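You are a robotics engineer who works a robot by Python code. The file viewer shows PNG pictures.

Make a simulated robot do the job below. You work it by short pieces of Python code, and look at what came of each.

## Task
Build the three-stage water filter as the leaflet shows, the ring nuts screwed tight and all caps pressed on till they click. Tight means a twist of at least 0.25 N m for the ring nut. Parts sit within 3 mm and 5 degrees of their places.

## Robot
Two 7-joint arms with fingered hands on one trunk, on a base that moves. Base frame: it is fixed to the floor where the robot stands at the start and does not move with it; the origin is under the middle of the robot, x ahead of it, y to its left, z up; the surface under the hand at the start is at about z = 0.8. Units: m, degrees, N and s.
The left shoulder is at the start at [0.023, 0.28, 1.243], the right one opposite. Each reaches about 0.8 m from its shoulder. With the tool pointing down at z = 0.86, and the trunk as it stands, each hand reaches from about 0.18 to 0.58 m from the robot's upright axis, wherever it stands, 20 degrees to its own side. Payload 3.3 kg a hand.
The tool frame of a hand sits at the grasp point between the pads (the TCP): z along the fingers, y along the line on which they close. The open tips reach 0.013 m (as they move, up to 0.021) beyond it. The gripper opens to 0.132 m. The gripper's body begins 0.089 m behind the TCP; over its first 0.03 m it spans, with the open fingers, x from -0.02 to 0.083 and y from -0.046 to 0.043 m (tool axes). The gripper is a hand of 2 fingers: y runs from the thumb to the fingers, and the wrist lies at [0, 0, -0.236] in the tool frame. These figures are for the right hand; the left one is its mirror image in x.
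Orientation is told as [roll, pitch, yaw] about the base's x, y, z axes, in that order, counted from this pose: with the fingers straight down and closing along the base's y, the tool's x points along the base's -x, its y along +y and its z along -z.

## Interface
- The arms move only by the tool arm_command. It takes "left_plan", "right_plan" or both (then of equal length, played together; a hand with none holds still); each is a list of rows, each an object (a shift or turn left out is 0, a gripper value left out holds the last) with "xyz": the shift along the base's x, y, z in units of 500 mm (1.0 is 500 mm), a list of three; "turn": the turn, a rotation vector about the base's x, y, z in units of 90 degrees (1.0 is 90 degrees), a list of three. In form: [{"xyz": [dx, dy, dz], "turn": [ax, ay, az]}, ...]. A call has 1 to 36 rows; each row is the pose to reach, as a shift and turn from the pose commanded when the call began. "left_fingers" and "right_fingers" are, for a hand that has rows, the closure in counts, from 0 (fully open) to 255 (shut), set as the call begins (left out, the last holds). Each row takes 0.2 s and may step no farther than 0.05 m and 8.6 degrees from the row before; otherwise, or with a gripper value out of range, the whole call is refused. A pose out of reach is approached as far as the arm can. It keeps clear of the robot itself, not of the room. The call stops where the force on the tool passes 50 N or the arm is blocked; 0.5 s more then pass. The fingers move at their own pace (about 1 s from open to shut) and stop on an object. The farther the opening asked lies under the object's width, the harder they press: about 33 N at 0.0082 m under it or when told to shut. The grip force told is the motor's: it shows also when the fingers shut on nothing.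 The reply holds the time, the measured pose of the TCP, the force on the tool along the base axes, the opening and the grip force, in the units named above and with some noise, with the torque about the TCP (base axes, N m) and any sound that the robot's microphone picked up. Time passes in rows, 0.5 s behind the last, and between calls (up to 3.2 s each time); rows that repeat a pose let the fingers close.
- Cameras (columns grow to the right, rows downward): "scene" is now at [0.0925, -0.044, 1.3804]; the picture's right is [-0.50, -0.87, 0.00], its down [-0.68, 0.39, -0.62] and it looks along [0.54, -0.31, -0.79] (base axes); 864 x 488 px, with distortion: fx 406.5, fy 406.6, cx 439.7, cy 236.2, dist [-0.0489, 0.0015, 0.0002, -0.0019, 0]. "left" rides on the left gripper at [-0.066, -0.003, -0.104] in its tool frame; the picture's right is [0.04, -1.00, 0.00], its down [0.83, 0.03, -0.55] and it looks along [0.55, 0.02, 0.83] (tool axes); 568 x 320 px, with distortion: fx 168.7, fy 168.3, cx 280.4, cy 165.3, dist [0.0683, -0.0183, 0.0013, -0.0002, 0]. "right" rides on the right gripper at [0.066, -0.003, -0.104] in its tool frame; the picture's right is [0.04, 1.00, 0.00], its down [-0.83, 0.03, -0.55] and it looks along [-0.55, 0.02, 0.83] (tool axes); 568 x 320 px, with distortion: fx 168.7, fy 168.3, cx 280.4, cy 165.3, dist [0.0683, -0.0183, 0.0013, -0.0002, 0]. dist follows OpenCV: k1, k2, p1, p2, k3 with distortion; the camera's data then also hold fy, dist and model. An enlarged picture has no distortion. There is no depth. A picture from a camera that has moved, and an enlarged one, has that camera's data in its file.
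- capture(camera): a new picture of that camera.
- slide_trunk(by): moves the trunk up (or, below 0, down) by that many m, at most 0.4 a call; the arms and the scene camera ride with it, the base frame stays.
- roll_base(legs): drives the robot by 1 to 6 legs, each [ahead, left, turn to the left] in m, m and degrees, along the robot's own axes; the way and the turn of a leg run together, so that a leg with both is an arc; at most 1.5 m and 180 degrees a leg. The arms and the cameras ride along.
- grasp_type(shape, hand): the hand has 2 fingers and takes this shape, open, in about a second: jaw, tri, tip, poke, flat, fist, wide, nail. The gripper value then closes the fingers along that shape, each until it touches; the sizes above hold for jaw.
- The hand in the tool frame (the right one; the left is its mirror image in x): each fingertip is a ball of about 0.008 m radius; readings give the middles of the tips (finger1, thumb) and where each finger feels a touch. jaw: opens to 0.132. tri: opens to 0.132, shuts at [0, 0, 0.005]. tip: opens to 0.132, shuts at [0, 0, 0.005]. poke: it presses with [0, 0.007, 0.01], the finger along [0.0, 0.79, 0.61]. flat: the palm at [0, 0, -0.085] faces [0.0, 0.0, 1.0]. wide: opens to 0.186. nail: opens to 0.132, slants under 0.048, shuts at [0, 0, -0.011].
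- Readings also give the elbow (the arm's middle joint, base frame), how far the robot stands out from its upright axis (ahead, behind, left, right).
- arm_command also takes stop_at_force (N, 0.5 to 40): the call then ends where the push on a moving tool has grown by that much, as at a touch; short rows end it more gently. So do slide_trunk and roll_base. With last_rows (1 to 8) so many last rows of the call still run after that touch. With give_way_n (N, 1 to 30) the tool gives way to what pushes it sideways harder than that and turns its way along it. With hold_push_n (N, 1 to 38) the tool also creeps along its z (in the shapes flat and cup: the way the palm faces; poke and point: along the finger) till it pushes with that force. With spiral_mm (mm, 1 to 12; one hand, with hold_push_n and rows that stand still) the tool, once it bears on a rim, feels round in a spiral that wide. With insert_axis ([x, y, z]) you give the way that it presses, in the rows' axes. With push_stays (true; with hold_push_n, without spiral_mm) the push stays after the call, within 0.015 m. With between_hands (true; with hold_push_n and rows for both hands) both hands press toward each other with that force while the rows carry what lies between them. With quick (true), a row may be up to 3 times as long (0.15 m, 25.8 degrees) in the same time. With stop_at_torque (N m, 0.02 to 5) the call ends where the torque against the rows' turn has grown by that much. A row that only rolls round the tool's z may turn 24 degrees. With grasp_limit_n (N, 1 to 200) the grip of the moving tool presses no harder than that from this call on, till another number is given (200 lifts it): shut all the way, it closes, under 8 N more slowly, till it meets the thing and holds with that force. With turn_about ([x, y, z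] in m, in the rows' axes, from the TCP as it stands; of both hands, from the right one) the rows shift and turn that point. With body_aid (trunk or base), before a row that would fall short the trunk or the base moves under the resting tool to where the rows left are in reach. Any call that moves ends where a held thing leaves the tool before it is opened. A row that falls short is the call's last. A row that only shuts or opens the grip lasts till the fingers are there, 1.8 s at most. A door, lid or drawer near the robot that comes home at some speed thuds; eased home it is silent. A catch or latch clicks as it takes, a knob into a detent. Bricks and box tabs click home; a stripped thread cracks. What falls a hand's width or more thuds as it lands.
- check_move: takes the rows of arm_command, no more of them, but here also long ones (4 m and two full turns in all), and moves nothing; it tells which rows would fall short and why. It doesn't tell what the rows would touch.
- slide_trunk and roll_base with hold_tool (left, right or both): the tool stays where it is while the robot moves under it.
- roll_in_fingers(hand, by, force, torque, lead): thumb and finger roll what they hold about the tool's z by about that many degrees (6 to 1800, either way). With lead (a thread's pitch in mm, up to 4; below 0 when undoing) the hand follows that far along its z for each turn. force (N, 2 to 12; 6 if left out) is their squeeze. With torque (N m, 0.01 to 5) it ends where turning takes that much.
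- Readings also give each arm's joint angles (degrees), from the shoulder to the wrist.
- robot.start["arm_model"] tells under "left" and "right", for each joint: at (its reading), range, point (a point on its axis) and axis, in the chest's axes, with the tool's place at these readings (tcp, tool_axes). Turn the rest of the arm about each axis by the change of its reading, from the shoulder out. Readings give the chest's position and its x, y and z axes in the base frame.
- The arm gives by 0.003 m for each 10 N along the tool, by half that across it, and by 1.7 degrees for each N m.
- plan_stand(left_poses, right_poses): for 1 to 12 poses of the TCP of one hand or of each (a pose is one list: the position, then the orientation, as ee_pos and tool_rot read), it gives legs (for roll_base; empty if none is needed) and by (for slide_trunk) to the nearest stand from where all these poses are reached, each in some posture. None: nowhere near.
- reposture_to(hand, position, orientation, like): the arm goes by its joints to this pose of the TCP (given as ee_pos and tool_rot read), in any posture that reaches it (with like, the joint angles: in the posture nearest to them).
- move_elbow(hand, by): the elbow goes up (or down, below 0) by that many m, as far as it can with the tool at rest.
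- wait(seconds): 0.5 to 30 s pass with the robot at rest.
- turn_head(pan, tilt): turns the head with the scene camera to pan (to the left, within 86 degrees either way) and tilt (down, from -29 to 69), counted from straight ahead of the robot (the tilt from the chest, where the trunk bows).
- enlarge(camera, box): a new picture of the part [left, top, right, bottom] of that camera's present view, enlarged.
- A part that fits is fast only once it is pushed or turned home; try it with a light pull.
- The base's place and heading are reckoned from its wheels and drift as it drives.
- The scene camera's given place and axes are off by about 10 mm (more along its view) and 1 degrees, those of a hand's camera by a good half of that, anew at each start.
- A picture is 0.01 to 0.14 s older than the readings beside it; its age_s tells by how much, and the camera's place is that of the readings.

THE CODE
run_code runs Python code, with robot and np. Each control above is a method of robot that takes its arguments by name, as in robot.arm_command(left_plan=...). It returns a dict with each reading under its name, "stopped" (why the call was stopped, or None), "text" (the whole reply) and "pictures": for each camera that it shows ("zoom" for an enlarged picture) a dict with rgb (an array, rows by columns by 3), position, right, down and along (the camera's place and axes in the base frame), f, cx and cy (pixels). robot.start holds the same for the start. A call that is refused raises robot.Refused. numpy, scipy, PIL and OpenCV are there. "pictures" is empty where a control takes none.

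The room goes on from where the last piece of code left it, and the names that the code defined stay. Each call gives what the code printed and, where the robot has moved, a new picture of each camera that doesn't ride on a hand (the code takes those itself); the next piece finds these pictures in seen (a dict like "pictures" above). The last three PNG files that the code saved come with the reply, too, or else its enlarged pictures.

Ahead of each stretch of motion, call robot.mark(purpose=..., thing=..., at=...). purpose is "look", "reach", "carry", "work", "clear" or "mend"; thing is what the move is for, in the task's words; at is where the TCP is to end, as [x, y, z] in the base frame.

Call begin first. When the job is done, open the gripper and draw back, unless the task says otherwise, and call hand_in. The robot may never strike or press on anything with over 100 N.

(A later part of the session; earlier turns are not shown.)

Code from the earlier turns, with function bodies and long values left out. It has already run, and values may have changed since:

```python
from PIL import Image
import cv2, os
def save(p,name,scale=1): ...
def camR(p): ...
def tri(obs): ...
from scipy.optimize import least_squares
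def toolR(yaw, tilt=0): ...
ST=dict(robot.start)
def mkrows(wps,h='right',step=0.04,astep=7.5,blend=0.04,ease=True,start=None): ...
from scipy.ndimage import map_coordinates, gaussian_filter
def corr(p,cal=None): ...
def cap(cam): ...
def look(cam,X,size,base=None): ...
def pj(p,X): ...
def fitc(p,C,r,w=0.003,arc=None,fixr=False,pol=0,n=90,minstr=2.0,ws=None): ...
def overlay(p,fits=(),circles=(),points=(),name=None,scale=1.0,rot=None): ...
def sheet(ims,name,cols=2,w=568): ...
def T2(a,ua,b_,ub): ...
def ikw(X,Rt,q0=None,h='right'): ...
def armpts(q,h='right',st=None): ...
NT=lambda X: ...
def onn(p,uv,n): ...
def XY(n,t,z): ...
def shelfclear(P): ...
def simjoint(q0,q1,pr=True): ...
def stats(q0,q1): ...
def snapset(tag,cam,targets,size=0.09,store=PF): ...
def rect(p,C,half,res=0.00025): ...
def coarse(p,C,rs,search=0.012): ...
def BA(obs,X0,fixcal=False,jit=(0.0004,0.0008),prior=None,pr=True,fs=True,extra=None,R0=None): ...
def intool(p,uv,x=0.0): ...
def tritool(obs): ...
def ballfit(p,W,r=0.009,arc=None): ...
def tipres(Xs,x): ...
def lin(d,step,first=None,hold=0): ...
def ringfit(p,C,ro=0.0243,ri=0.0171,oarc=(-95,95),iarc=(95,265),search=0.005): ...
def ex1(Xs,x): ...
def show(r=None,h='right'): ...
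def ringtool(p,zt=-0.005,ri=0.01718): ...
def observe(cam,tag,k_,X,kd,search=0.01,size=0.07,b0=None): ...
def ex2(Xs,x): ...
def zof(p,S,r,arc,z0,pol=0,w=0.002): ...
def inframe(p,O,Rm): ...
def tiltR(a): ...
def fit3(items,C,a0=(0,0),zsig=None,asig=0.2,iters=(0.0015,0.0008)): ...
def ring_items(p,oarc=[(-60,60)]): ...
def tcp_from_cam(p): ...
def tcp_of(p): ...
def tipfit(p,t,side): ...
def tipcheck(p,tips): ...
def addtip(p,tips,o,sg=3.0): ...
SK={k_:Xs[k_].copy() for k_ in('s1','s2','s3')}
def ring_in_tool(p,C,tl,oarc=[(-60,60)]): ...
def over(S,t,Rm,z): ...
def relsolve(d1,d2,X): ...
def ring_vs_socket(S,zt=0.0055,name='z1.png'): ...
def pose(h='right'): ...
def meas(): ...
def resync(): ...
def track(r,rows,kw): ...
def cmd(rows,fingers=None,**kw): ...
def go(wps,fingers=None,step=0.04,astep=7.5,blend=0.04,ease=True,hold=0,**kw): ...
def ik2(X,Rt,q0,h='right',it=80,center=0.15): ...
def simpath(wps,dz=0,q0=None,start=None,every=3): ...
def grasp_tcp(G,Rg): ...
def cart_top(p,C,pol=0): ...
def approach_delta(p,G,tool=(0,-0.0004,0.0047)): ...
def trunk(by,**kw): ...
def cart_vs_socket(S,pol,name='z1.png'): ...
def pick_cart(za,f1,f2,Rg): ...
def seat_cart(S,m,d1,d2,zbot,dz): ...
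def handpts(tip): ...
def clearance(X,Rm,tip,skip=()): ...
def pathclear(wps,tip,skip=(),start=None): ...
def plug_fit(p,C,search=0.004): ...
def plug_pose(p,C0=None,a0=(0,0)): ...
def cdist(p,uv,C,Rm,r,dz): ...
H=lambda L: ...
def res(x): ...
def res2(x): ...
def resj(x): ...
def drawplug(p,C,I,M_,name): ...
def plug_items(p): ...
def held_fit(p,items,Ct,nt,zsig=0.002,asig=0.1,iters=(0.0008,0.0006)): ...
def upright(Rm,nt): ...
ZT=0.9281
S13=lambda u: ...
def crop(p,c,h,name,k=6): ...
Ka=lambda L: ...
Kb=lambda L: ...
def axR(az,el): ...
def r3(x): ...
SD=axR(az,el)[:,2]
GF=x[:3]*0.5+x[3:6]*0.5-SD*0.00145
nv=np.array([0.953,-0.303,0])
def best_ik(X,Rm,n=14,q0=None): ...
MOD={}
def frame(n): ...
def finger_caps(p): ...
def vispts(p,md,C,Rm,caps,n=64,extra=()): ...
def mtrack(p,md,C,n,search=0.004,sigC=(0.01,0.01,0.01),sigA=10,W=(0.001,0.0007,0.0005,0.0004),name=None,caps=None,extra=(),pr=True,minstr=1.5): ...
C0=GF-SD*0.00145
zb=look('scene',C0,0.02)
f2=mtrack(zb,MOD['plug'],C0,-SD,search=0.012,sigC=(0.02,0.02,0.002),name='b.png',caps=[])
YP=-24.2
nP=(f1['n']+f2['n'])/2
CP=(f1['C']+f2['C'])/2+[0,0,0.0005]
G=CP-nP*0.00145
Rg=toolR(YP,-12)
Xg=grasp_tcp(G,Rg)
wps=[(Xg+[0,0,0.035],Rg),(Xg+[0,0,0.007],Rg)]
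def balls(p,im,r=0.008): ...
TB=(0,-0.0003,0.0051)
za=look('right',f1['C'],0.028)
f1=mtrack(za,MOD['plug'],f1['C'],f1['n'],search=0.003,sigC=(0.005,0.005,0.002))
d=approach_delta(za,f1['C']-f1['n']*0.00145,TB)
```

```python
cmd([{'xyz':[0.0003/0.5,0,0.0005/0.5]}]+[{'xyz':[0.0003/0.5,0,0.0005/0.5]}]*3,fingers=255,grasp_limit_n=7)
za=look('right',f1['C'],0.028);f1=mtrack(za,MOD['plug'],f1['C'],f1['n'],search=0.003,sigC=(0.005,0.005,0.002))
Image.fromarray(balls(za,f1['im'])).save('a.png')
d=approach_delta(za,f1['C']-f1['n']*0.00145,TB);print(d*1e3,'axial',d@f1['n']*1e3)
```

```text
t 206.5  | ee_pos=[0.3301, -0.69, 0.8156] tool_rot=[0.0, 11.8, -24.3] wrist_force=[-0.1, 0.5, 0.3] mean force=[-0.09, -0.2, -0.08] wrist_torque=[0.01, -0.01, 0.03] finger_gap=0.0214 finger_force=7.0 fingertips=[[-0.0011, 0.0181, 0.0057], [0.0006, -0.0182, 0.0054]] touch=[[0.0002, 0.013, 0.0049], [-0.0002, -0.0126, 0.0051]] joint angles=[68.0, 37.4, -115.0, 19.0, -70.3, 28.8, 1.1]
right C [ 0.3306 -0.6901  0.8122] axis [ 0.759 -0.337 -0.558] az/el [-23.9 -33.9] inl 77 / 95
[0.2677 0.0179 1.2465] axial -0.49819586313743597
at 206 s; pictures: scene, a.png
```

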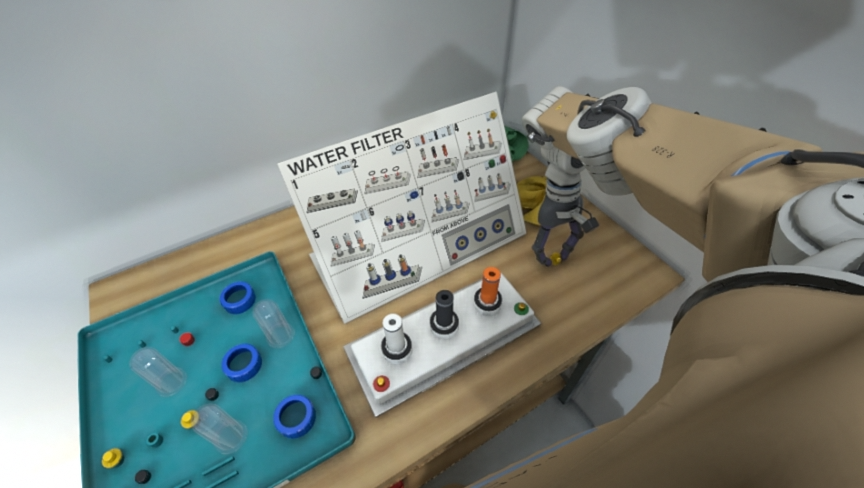

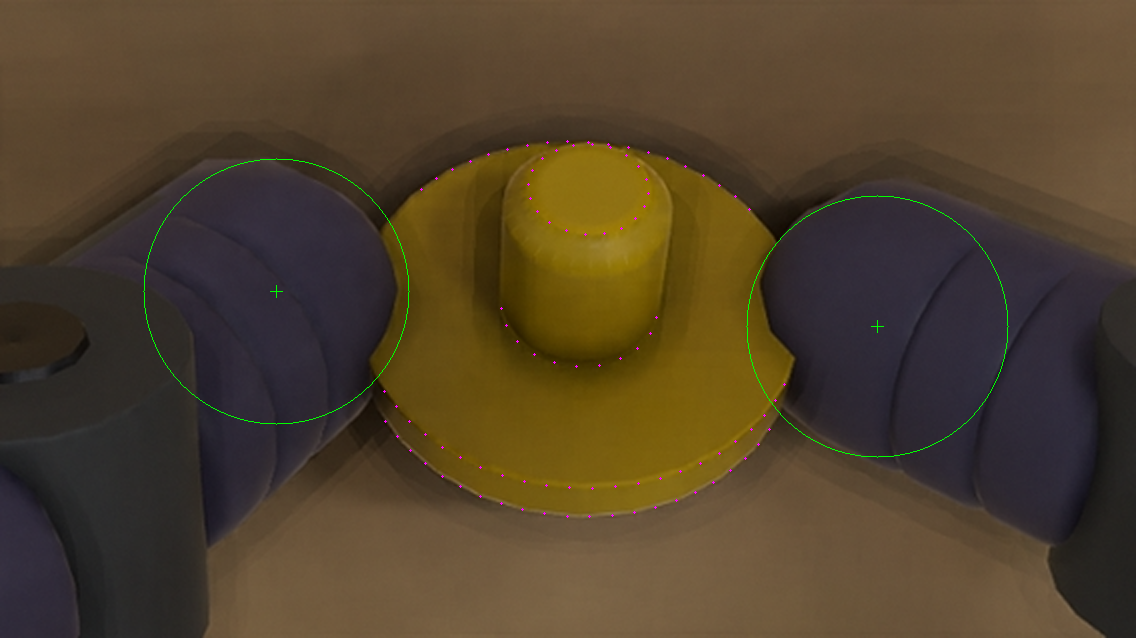

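```python
p0,r0=pose();G0=p0+r0[:,2]*0.0051;Ct=tcp_of(za)[1].T@(f1['C']-tcp_of(za)[0]);nt=tcp_of(za)[1].T@f1['n'];print(Ct,nt)
G1=G0-0.02*nv;G1[2]=0.8145
wps=[(grasp_tcp(G0+[0,0,0.01],toolR(YP,-8)),toolR(YP,-8)),(grasp_tcp((G0+G1)/2+[0,0,0.012],toolR(YP,20)),toolR(YP,20)),(grasp_tcp(G1+[0,0,0.006],toolR(YP,48)),toolR(YP,48)),(grasp_tcp(G1,toolR(YP,50)),toolR(YP,50))]
robot.mark(purpose='mend',thing='turn the fallen plug onto its stem side',at=wps[-1][0].tolist())
go(wps,step=0.008,astep=6,blend=0.004)
def held(md,Ct,nt,size=0.028,name='a.png',search=0.003,sigA=15,**kw):
    p=cap('right');Pc,Rc_=tcp_of(p);za=look('right',Pc+Rc_@Ct,size,p);Pc,Rc_=tcp_of(za)
    f=mtrack(za,md,Pc+Rc_@Ct,Rc_@nt,search=search,sigC=(0.003,)*3,sigA=sigA,name=name,**kw);f['Ct']=Rc_.T@(f['C']-Pc);f['nt']=Rc_.T@f['n'];print('in tool',(f['Ct']*1e3).round(1),f['nt'].round(3));return f
f1=held(MOD['plug'],Ct,nt)
zb=look('scene',f1['C'],0.02);save(zb,'b.png',1.3)
```

```text
[-0.0013 -0.0002  0.0044] [-0.9282  0.0043  0.3722]
t 209.9  | ee_pos=[0.3055, -0.6792, 0.8169] tool_rot=[0.1, -50.1, -24.2] wrist_force=[-0.6, 0.1, -0.5] wrist_torque=[0.03, 0.0, 0.02] finger_gap=0.0214 finger_force=7.1 fingertips=[[-0.0011, 0.0181, 0.0057], [0.0002, -0.0196, 0.0041]] touch=[[-0.0001, 0.0126, 0.005], [0.0008, -0.0127, 0.0053]] joint angles=[12.8, 75.9, -91.4, 94.8, 42.3, -24.8, -3.9]
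right C [ 0.3109 -0.6812  0.8144] axis [ 0.804 -0.358  0.475] az/el [-24.   28.4] inl 82 / 98
in tool [-1.  -0.1  5.1] [-0.929  0.002  0.37 ]
at 210 s; pictures: scene, a.png, b.png
```

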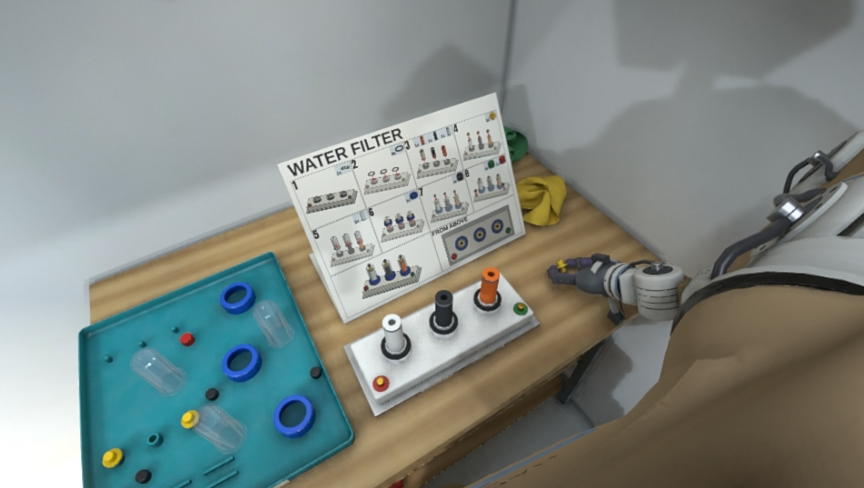

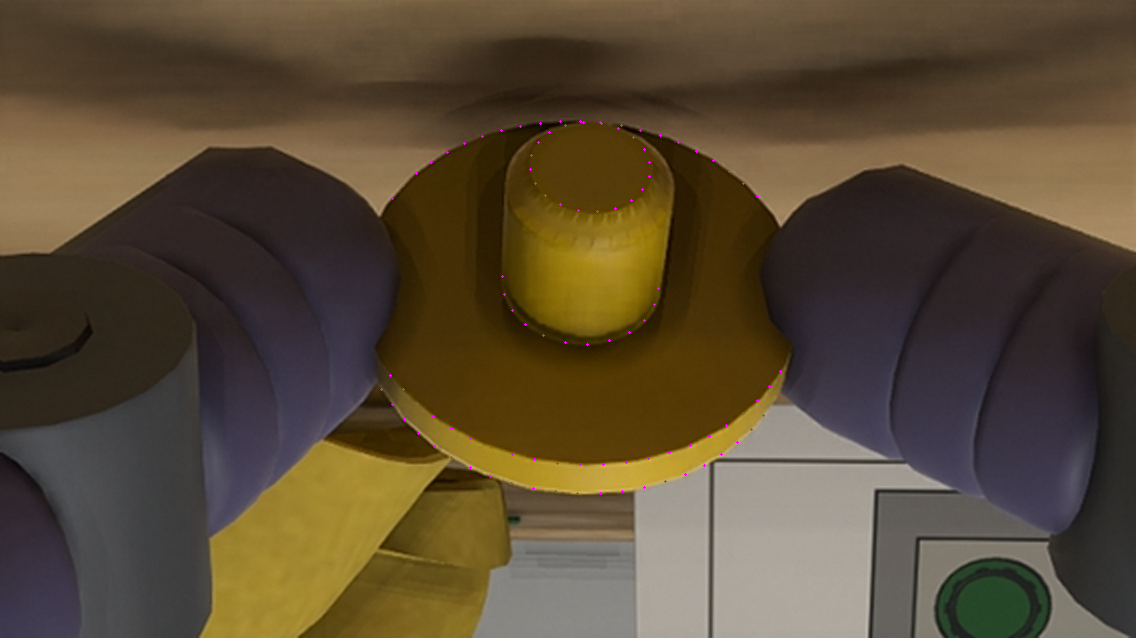

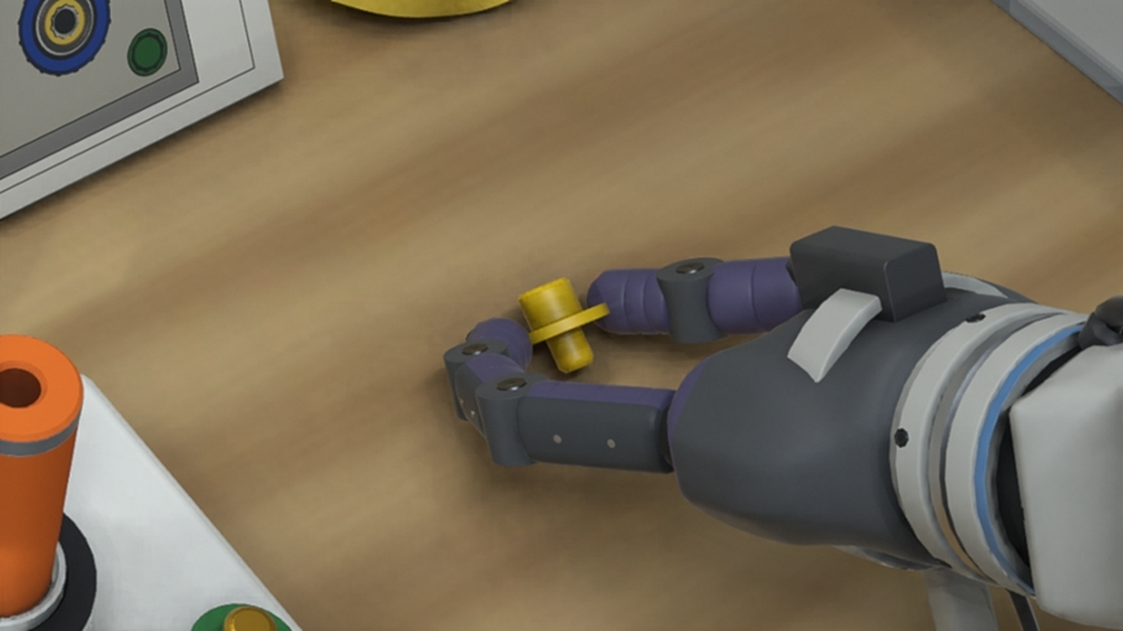

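```python
cmd(lin([0,0,-0.0015],0.002))
p0,r0=pose();G1=p0+r0[:,2]*0.0051
G2=G1-0.003*nv;G2[2]=0.8175
wps=[(grasp_tcp(G1+[0,0,0.006],toolR(YP,45)),toolR(YP,45)),(grasp_tcp(G2+[0,0,0.004],toolR(YP,15)),toolR(YP,15)),(grasp_tcp(G2,toolR(YP,-15)),toolR(YP,-15))]
rows=[{'xyz':[0,0,0]}]*2+mkrows(wps,step=0.01,astep=7.5,blend=0.004)
print(robot.check_move(right_plan=rows)['text'][:40])
robot.mark(purpose='mend',thing='take the plug anew from the knob side',at=wps[-1][0].tolist())
cmd(rows,fingers=170,grasp_limit_n=200)
n1=axR(np.radians(YP),np.radians(44))[:,2];C1=np.r_[G2[:2],0.8114]
za=look('right',C1,0.03);f1=mtrack(za,MOD['plug'],C1,n1,search=0.008,sigC=(0.01,0.01,0.002),W=(0.002,0.0015,0.001,0.0007,0.0005),sigA=20)
Image.fromarray(balls(za,f1['im'])).save('a.png')
d=approach_delta(za,f1['C']-f1['n']*0.00145,TB);print(d*1e3,'axial',d@f1['n']*1e3)
zb=look('scene',f1['C'],0.02);save(zb,'b.png',1.3)
```

```text
t 210.6  | ee_pos=[0.3057, -0.679, 0.8156] tool_rot=[0.0, -50.1, -24.2] wrist_force=[0.3, 0.5, 0.0] wrist_torque=[-0.02, 0.02, 0.0] finger_gap=0.0214 finger_force=7.0 fingertips=[[-0.0011, 0.0181, 0.0057], [0.0002, -0.0196, 0.0041]] touch=[[-0.0001, 0.0132, 0.0045], [-0.0002, -0.013, 0.0046]] joint angles=[12.7, 75.7, -91.5, 94.6, 42.4, -24.8, -3.9]
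every row is in reach
right fingertips a
t 214.4  | ee_pos=[0.309, -0.6822, 0.8225] tool_rot=[0.1, 14.9, -24.2] wrist_force=[-0.4, 0.5, -0.1] wrist_torque=[-0.03, -0.01, 0.0] finger_gap=0.044 finger_force=0.1 fingertips=[[0.0005, 0.0302, 0.0049], [0.0001, -0.0302, 0.0042]] joint angles=[66.7, 39.0, -103.6, 17.8, -77.8, 19.3, -6.0]
right C [ 0.305  -0.6778  0.8123] axis [ 0.662 -0.31   0.682] az/el [-25.1  43. ] inl 110 / 157
[-4.8978  3.1534 -6.446 ] axial -8.618374015178354
at 214 s; pictures: scene, a.png, b.png
```

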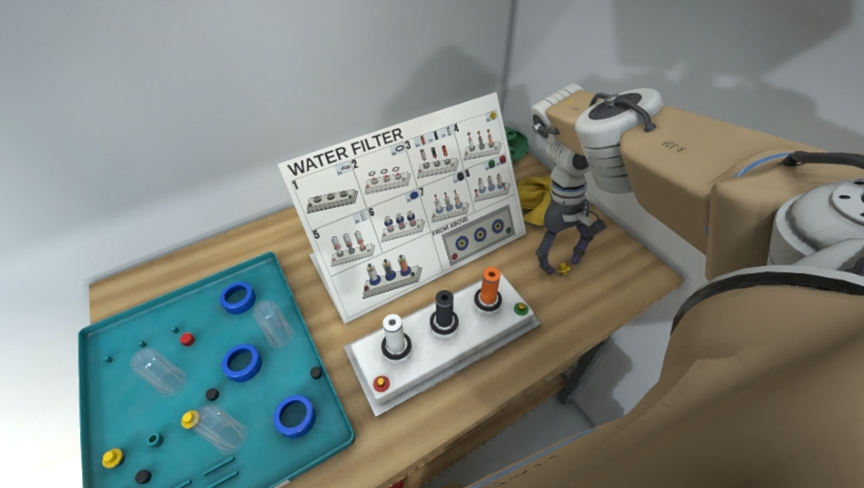

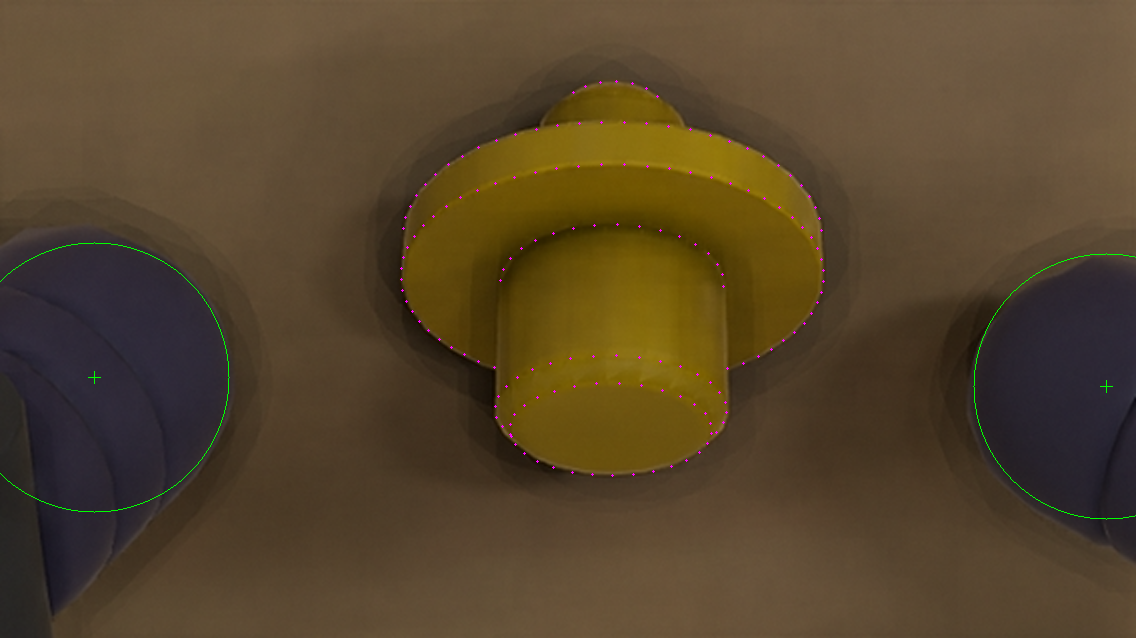

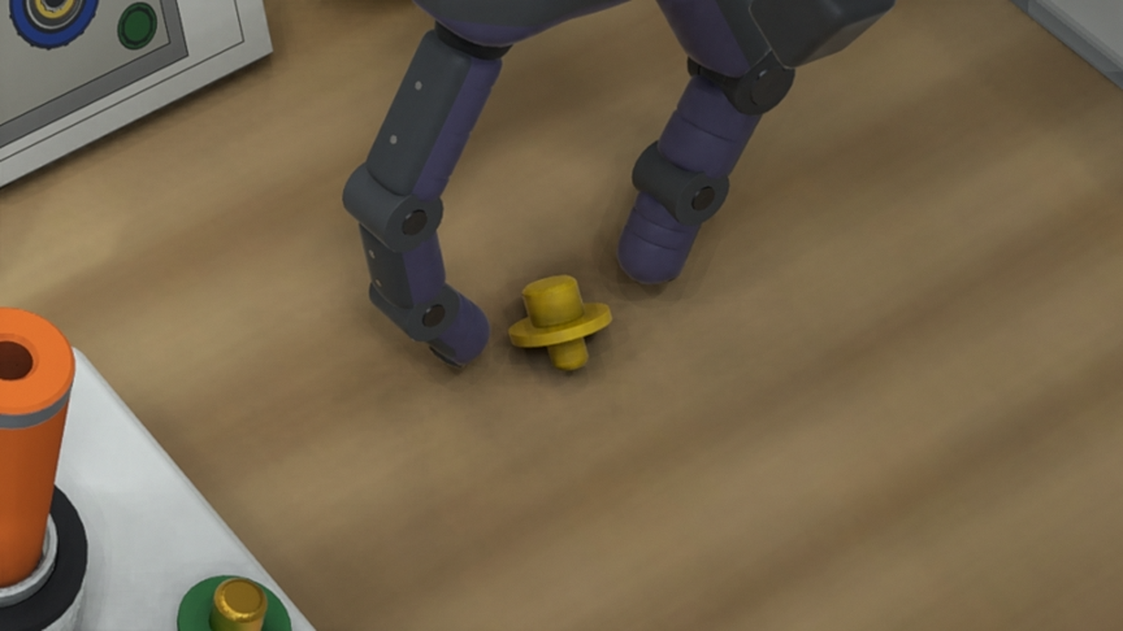

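```python
def rimcheck(f,size=0.028,name='a.png',sz=0.002):
    za=look('right',f['C'],size);f=mtrack(za,MOD['plug'],f['C'],f['n'],search=0.003,sigC=(0.005,0.005,sz))
    Image.fromarray(balls(za,f['im'])).save(name)
    d=approach_delta(za,f['C']-f['n']*0.00145,TB);Pc,Rc_=tcp_of(za);f['Ct']=Rc_.T@(f['C']-Pc);f['nt']=Rc_.T@f['n'];f['d']=d
    print('d',(d*1e3).round(1),'axial',round(d@f['n']*1e3,1),'tool',(f['Ct']*1e3).round(1),f['nt'].round(3));return f
cmd(lin(d+[0,0,0.0005],0.005),fingers=186)
f1=rimcheck(f1)
if abs(f1['d']@f1['n'])<0.001 and np.linalg.norm(f1['d'])<0.0018:
    cmd([{'xyz':(f1['d']*0.5/0.5).tolist()}]*4,fingers=255,grasp_limit_n=7)
    f1=rimcheck(f1,name='b.png')
```

```text
t 216.0  | ee_pos=[0.3045, -0.6769, 0.8169] tool_rot=[0.0, 15.0, -24.2] wrist_force=[-0.6, -0.4, 0.2] wrist_torque=[-0.03, -0.01, -0.02] finger_gap=0.0361 finger_force=0.1 fingertips=[[-0.0005, 0.0258, 0.0053], [-0.0001, -0.0261, 0.0049]] joint angles=[64.0, 43.6, -91.0, 25.2, -79.3, 7.8, -5.1]
right C [ 0.3042 -0.6779  0.8125] axis [ 0.666 -0.314  0.677] az/el [-25.2  42.6] inl 123 / 157
d [ 1.  -1.3 -1.6] axial 0.0 tool [-2.6 -1.1  5. ] [-0.535 -0.014 -0.845]
at 216 s; pictures: scene, a.png
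```

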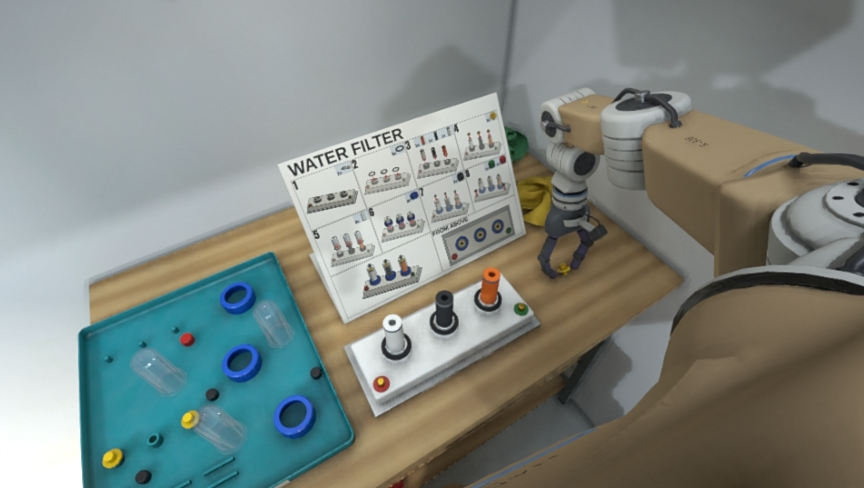

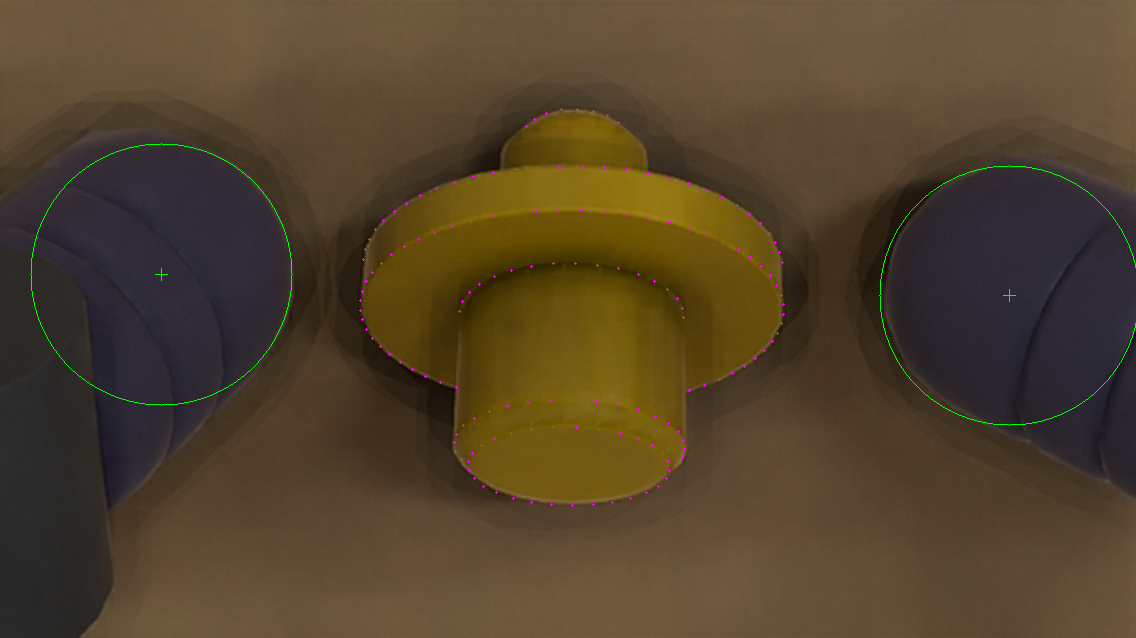

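```python
cmd([{'xyz':(f1['d']*0.8/0.5).tolist()}]*4,fingers=255,grasp_limit_n=7)
f1=rimcheck(f1,name='a.png')
MOD['cart']=dict(c=[(13.7,0),(6.0,0),(5.0,-1.0),(14,-0.4)],s=[(14,-70,-0.4,5.0),(13.7,-1,0,6.0)])
MOD['cart']=dict(c=[(13.85,0),(5.1,-0.8)],s=[(13.85,-70,0,6.0),(7,-70,-0.8,5.1)])
TOP={}
for k in('s1','s2','s3'):
    X=np.r_[SK[k][:2],ZT];zb=look('scene',X,0.02);f=mtrack(zb,MOD['cart'],X,[0,0,1],search=0.008,sigC=(0.01,0.01,0.0005),sigA=1,caps=[]);TOP[k]=f['C'];print(k,(f['C']-X)*1e3)
Image.fromarray(f['im'][250:720,450:1280]).save('b.png')
```

```text
t 217.2  | ee_pos=[0.3043, -0.6787, 0.8159] tool_rot=[0.0, 14.9, -24.2] wrist_force=[-0.2, 0.8, 0.4] mean force=[0.23, 0.0, 0.17] wrist_torque=[-0.01, 0.0, -0.01] finger_gap=0.0218 finger_force=7.2 fingertips=[[0.0004, 0.0174, 0.0049], [0.0009, -0.0192, 0.0052]] touch=[[0.0003, 0.0129, 0.0051], [0.0, -0.0126, 0.0053]] joint angles=[65.1, 43.9, -96.1, 27.0, -77.6, 11.7, -2.9]
right C [ 0.3046 -0.678   0.8124] axis [ 0.668 -0.309  0.677] az/el [-24.8  42.6] inl 90 / 126
d [ 0.6 -0.   1.4] axial 1.4 tool [-0.9 -0.1  2.4] [-0.536 -0.008 -0.844]
scene C [ 0.4206 -0.3305  0.9282] axis [-0.008  0.006  1.   ] az/el [144.2  89.4] inl 78 / 93
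s1 [1.7563 2.6554 0.069 ]
scene C [ 0.391  -0.4133  0.9282] axis [-0.005  0.005  1.   ] az/el [131.9  89.6] inl 83 / 93
s2 [1.1143 2.9214 0.0647]
scene C [ 0.3625 -0.4961  0.9281] axis [-0.007  0.006  1.   ] az/el [138.9  89.5] inl 78 / 93
s3 [1.5615 3.1851 0.05  ]
at 217 s; pictures: scene, a.png, b.png
```

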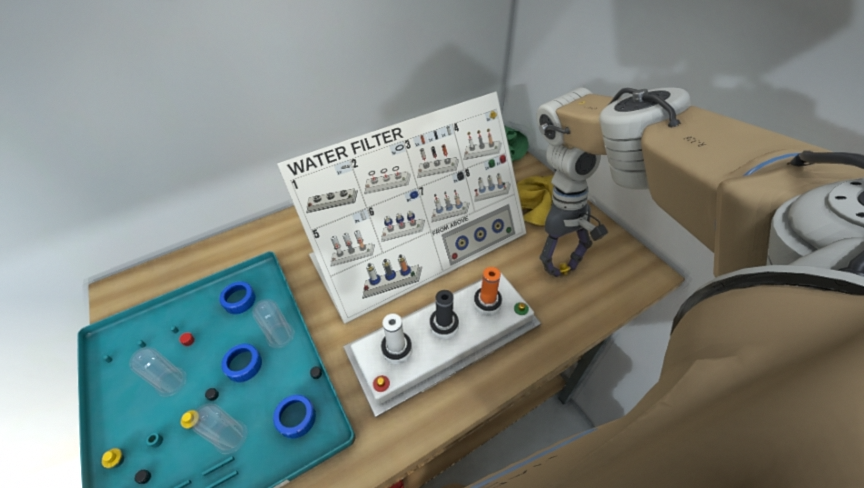

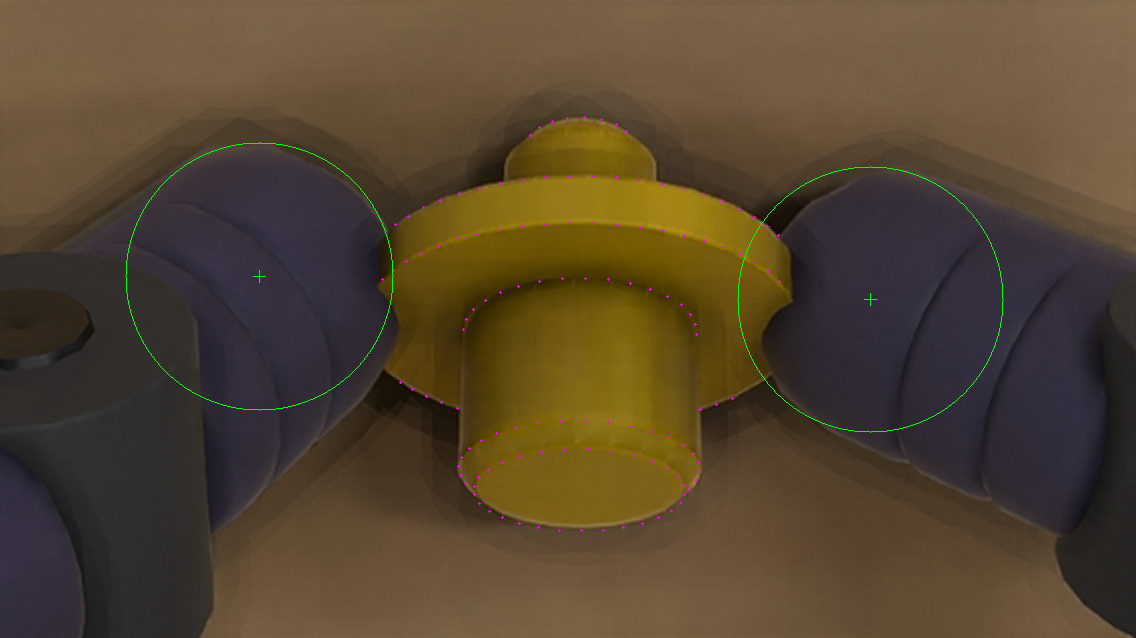

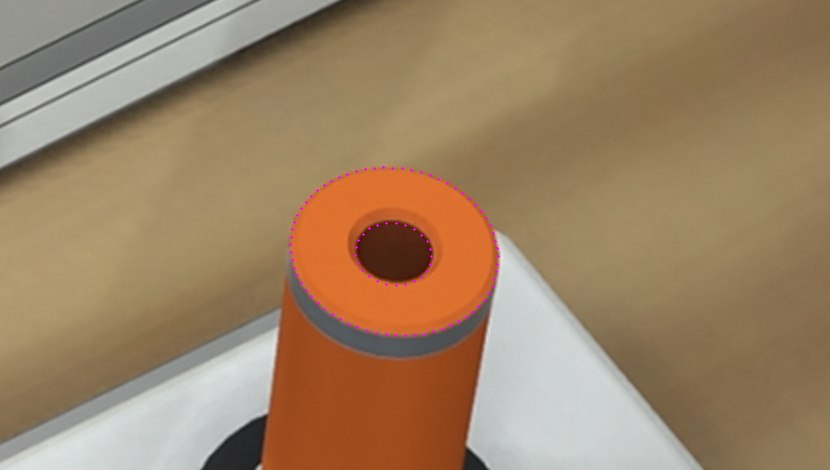

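```python
Ct,nt=np.array([-0.0009,-0.0001,0.0032]),f1['nt']
Rg=upright(toolR(-30,32),nt);Xh=TOP['s3']+[0,0,0.018]-Rg@Ct
robot.mark(purpose='carry',thing='yellow plug to the orange cartridge',at=(Xh-[0,0,0.013]).tolist())
trunk(0.10)
p0,r0=pose()
wps=[(p0+[0.012,0.04,0.04],toolR(-26,-2)),(Xh+[-0.008,-0.025,0.014],Rg),(Xh,Rg)]
simpath(wps)
go(wps,step=0.03,astep=6,blend=0.025)
f1=held(MOD['plug'],Ct,nt,size=0.035)
zb=look('scene',TOP['s3']+[0,0,0.01],0.02);save(zb,'b.png',1.3)
```

```text
t 219.0  | ee_pos=[0.3061, -0.6782, 0.9152] tool_rot=[0.0, 15.0, -24.1] wrist_force=[-0.4, -0.7, -0.2] wrist_torque=[-0.02, 0.0, 0.0] finger_gap=0.0215 finger_force=6.6 fingertips=[[-0.0005, 0.0187, 0.0048], [0.0009, -0.0192, 0.0052]] touch=[[-0.0006, 0.0131, 0.0047], [-0.0007, -0.0115, 0.0051]] joint angles=[64.8, 42.7, -95.7, 24.4, -78.2, 11.7, -4.4]
0 [ 0.309 -0.667  0.926] [  77   53 -119   57  -63   18   21] 0.0 m 21 shelf 0.209
3 [ 0.328 -0.601  0.958] [  74   72 -104  104  -56  -18   45] 0.0 m 28 shelf 0.24
6 [ 0.349 -0.531  0.962] [ 54  68 -94 124 -44 -57  53] 0.0 m 20 shelf 0.314
8 [ 0.36  -0.495  0.948] [ 44  60 -86 123 -45 -68  54] 0.0 m 21 shelf 0.334
t 222.3  | ee_pos=[0.36, -0.4947, 0.9475] tool_rot=[-0.4, -32.4, -29.8] wrist_force=[0.4, -0.2, 0.6] wrist_torque=[-0.01, 0.0, -0.01] finger_gap=0.0214 finger_force=7.3 fingertips=[[-0.0005, 0.0187, 0.0048], [-0.001, -0.0173, 0.0051]] touch=[[-0.0004, 0.0128, 0.0046], [0.0001, -0.0122, 0.0052]] joint angles=[36.1, 60.5, -77.3, 123.3, -44.9, -68.9, 49.6]
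right C [ 0.3636 -0.4956  0.9449] axis [0.004 0.009 1.   ] az/el [66.3 89.4] inl 95 / 121
in tool [-1.4  0.3  4. ] [-0.534  0.003 -0.846]
at 222 s; pictures: scene, a.png, b.png
```

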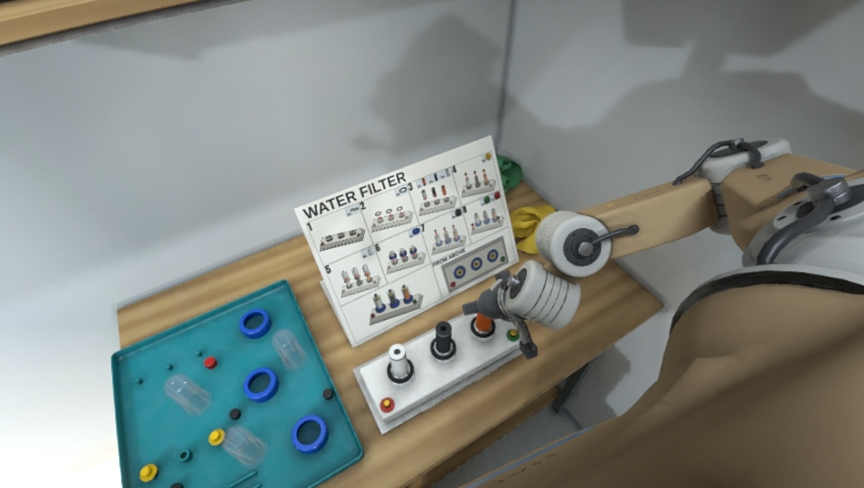

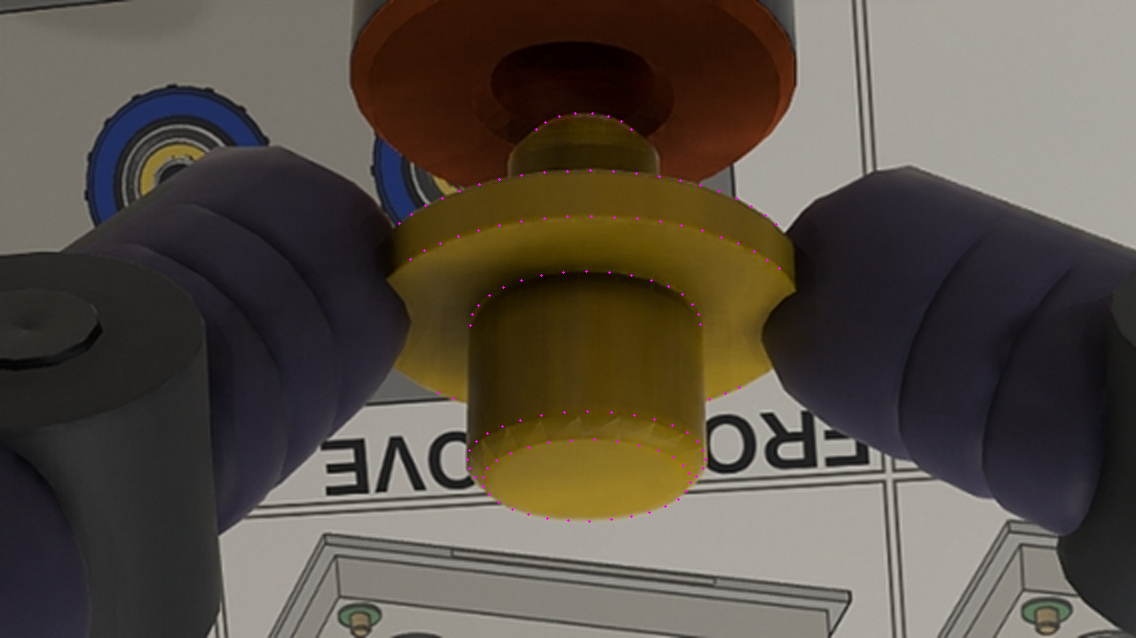

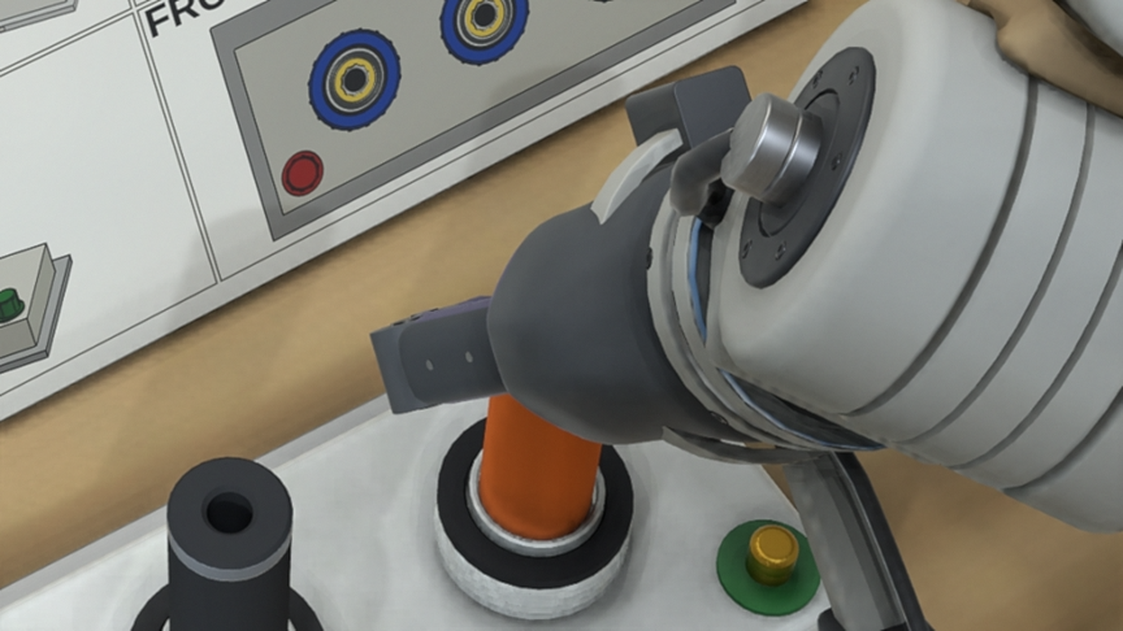

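```python
MOD['cart']=dict(c=[(14,-1),(13,0),(6.2,0),(5.0,-1.2)],s=[(14,-70,-1.2,5.0),(14,-1.2,-1,6.2),(13,-1,0,6.2)])
def plug_vs(X,Ct,nt,name='a.png',sz=0.001):
    p=cap('right');Pc,Rc_=tcp_of(p);za=look('right',(Pc+Rc_@Ct+X)/2,0.02,p);Pc,Rc_=tcp_of(za)
    f=mtrack(za,MOD['plug'],Pc+Rc_@Ct,Rc_@nt,search=0.002,sigC=(0.001,)*3,sigA=10)
    ex=[(f['C']+f['n']*0.003,f['C']+f['n']*0.006,0.011),(f['C'],f['C']-f['n']*0.009,0.0052)]+[(f['C']+frame(f['n'])@[0.0095*np.cos(a),0.0095*np.sin(a),-0.0015],f['C']+frame(f['n'])@[0.0095*np.cos(a+0.6),0.0095*np.sin(a+0.6),-0.0015],0.004) for a in np.arange(0,6.3,0.6)]
    g=mtrack(za,MOD['cart'],X,[0,0,1],search=0.003,sigC=(0.003,0.003,sz),sigA=0.7,extra=ex,minstr=1.0)
    im=f['im'].copy();m=(g['im']==[255,0,255]).all(2);im[m]=(0,255,0);Image.fromarray(im).save(name)
    tip=f['C']-f['n']*0.013;d=g['C']-tip;print('tip to hole mm',(d*1e3).round(1),'plug in tool',(Rc_.T@(f['C']-Pc)*1e3).round(1));return d,f,g
for i in range(3): d,f1,g=plug_vs(TOP['s3'],np.array([-0.001,0,0.0036]),f1['nt'] if 'nt' in f1 else nt)
```

```text
right C [ 0.3633 -0.4955  0.9451] axis [0.001 0.015 1.   ] az/el [86.6 89.1] inl 88 / 122
right C [ 0.3628 -0.496   0.9291] axis [-0.002  0.002  1.   ] az/el [144.8  89.8] inl 93 / 136
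tip to hole mm [-0.5 -0.3 -3. ] plug in tool [-1.3  0.2  3.7]
right C [ 0.3632 -0.4955  0.9451] axis [0.001 0.015 1.   ] az/el [86.6 89.2] inl 88 / 122
right C [ 0.3627 -0.496   0.9291] axis [-0.002  0.002  1.   ] az/el [136.7  89.8] inl 91 / 136
tip to hole mm [-0.5 -0.3 -3. ] plug in tool [-1.3  0.2  3.7]
right C [ 0.3633 -0.4955  0.9451] axis [0.001 0.015 1.   ] az/el [86.4 89.1] inl 85 / 121
right C [ 0.3627 -0.496   0.9291] axis [-0.002  0.002  1.   ] az/el [132.4  89.8] inl 92 / 136
tip to hole mm [-0.5 -0.3 -3. ] plug in tool [-1.3  0.2  3.7]
at 222 s; pictures: a.png
```

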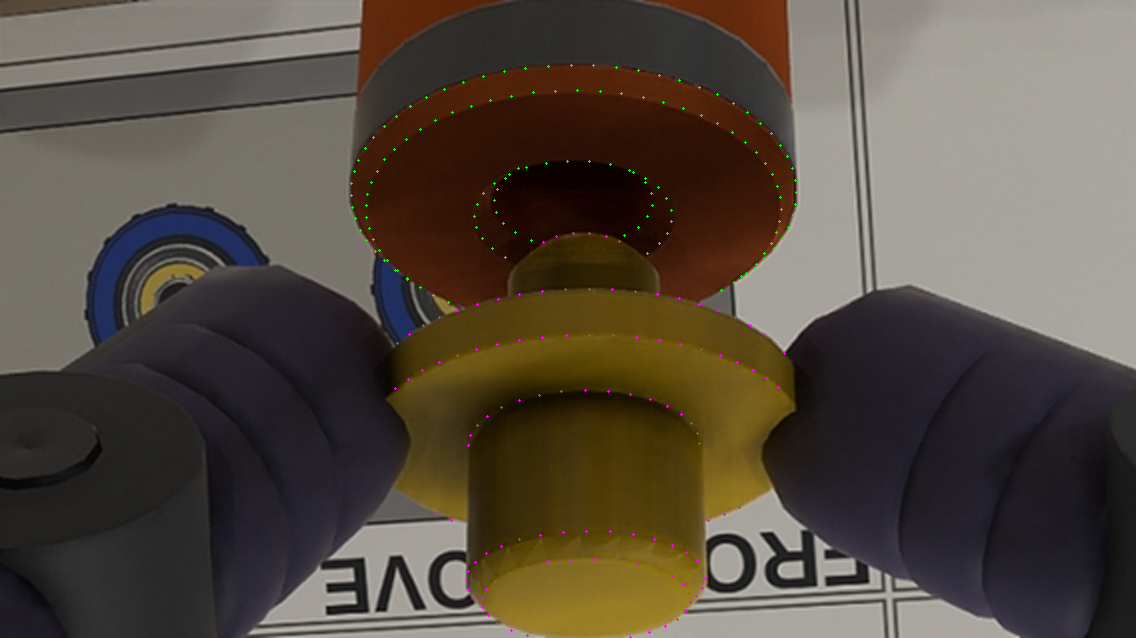

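```python
rows=[{'xyz':(np.array([d[0],d[1],-z])/0.5).tolist()} for z in(0.002,0.0045,0.007,0.0095,0.011)]
cmd(rows,stop_at_force=4)
d,f1,g=plug_vs(g['C'],np.array([-0.0013,0,0.0037]),nt)
```

```text
t 223.7  | ee_pos=[0.3603, -0.4953, 0.936] tool_rot=[-0.5, -32.4, -29.7] wrist_force=[0.6, -0.1, 0.8] wrist_torque=[-0.04, -0.04, -0.04] finger_gap=0.0214 finger_force=6.8 fingertips=[[-0.0005, 0.0187, 0.0048], [-0.001, -0.0173, 0.0051]] touch=[[-0.0002, 0.0122, 0.0051], [-0.0004, -0.0116, 0.0053]] joint angles=[36.5, 61.0, -82.0, 121.4, -33.1, -68.4, 41.2]
right C [ 0.3613 -0.4955  0.9349] axis [0.008 0.    1.   ] az/el [ 2.8 89.6] inl 87 / 122
right C [ 0.3619 -0.4962  0.9293] axis [-0.    -0.001  1.   ] az/el [-93.7  89.9] inl 26 / 45
tip to hole mm [ 0.7 -0.7  7.4] plug in tool [-1.2  0.3  3.7]
at 224 s; pictures: scene, a.png
```

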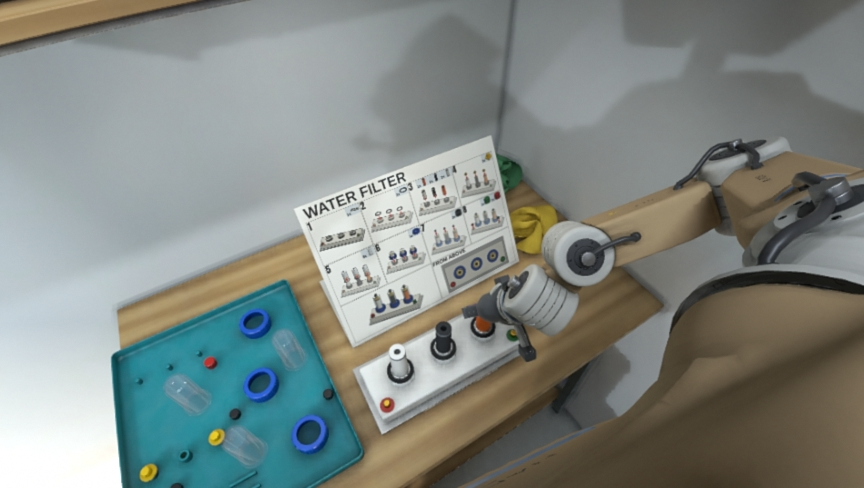

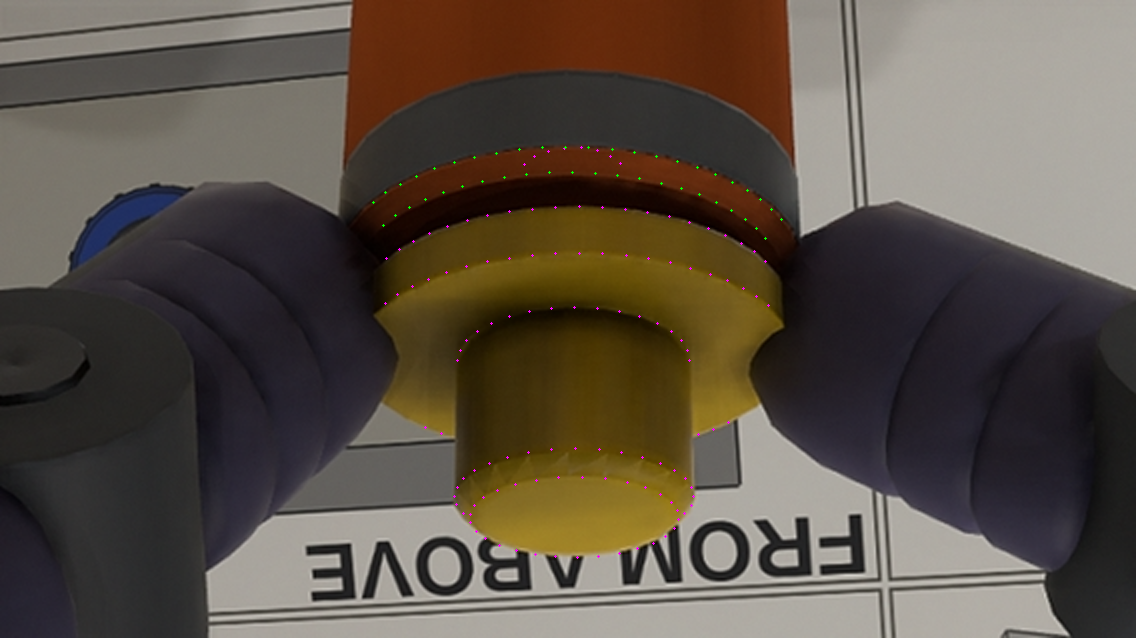

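```python
p0,r0=pose();robot.mark(purpose='clear',thing='yellow plug',at=(p0+[0,0,0.024]).tolist())
cmd([{'xyz':[0,0,0]}]+lin([0,0,0.024],0.012),fingers=185,grasp_limit_n=200)
MOD['plugin']=dict(c=[(13,0),(13,-2.9),(6.9,0),(6.9,8.8),(6.0,10.1)],s=[(13,-2.9,0),(6.9,0,8.8),(6.0,8.8,10.1),(14,-70,-3.9)])
def seatcheck(X,name='a.png'):
    za=look('right',X+[0,0,0.003],0.02)
    f=mtrack(za,MOD['plugin'],X+[0,0,0.004],[0,0,1],search=0.004,sigC=(0.002,)*3,sigA=10)
    Image.fromarray(f['im']).save(name);return f
f1=seatcheck(g['C'])
```

```text
t 225.6  | ee_pos=[0.3599, -0.4965, 0.9611] tool_rot=[-0.4, -32.5, -29.8] wrist_force=[0.6, 0.4, -0.1] wrist_torque=[0.02, -0.05, 0.04] finger_gap=0.0359 finger_force=0.1 fingertips=[[0.0002, 0.0267, 0.0047], [0.0003, -0.0271, 0.0045]] joint angles=[35.4, 59.2, -71.2, 125.3, -59.8, -68.8, 60.5]
right C [ 0.3624 -0.4944  0.9321] axis [ 0.005 -0.007  1.   ] az/el [-56.3  89.5] inl 110 / 151
at 226 s; pictures: scene, a.png
```

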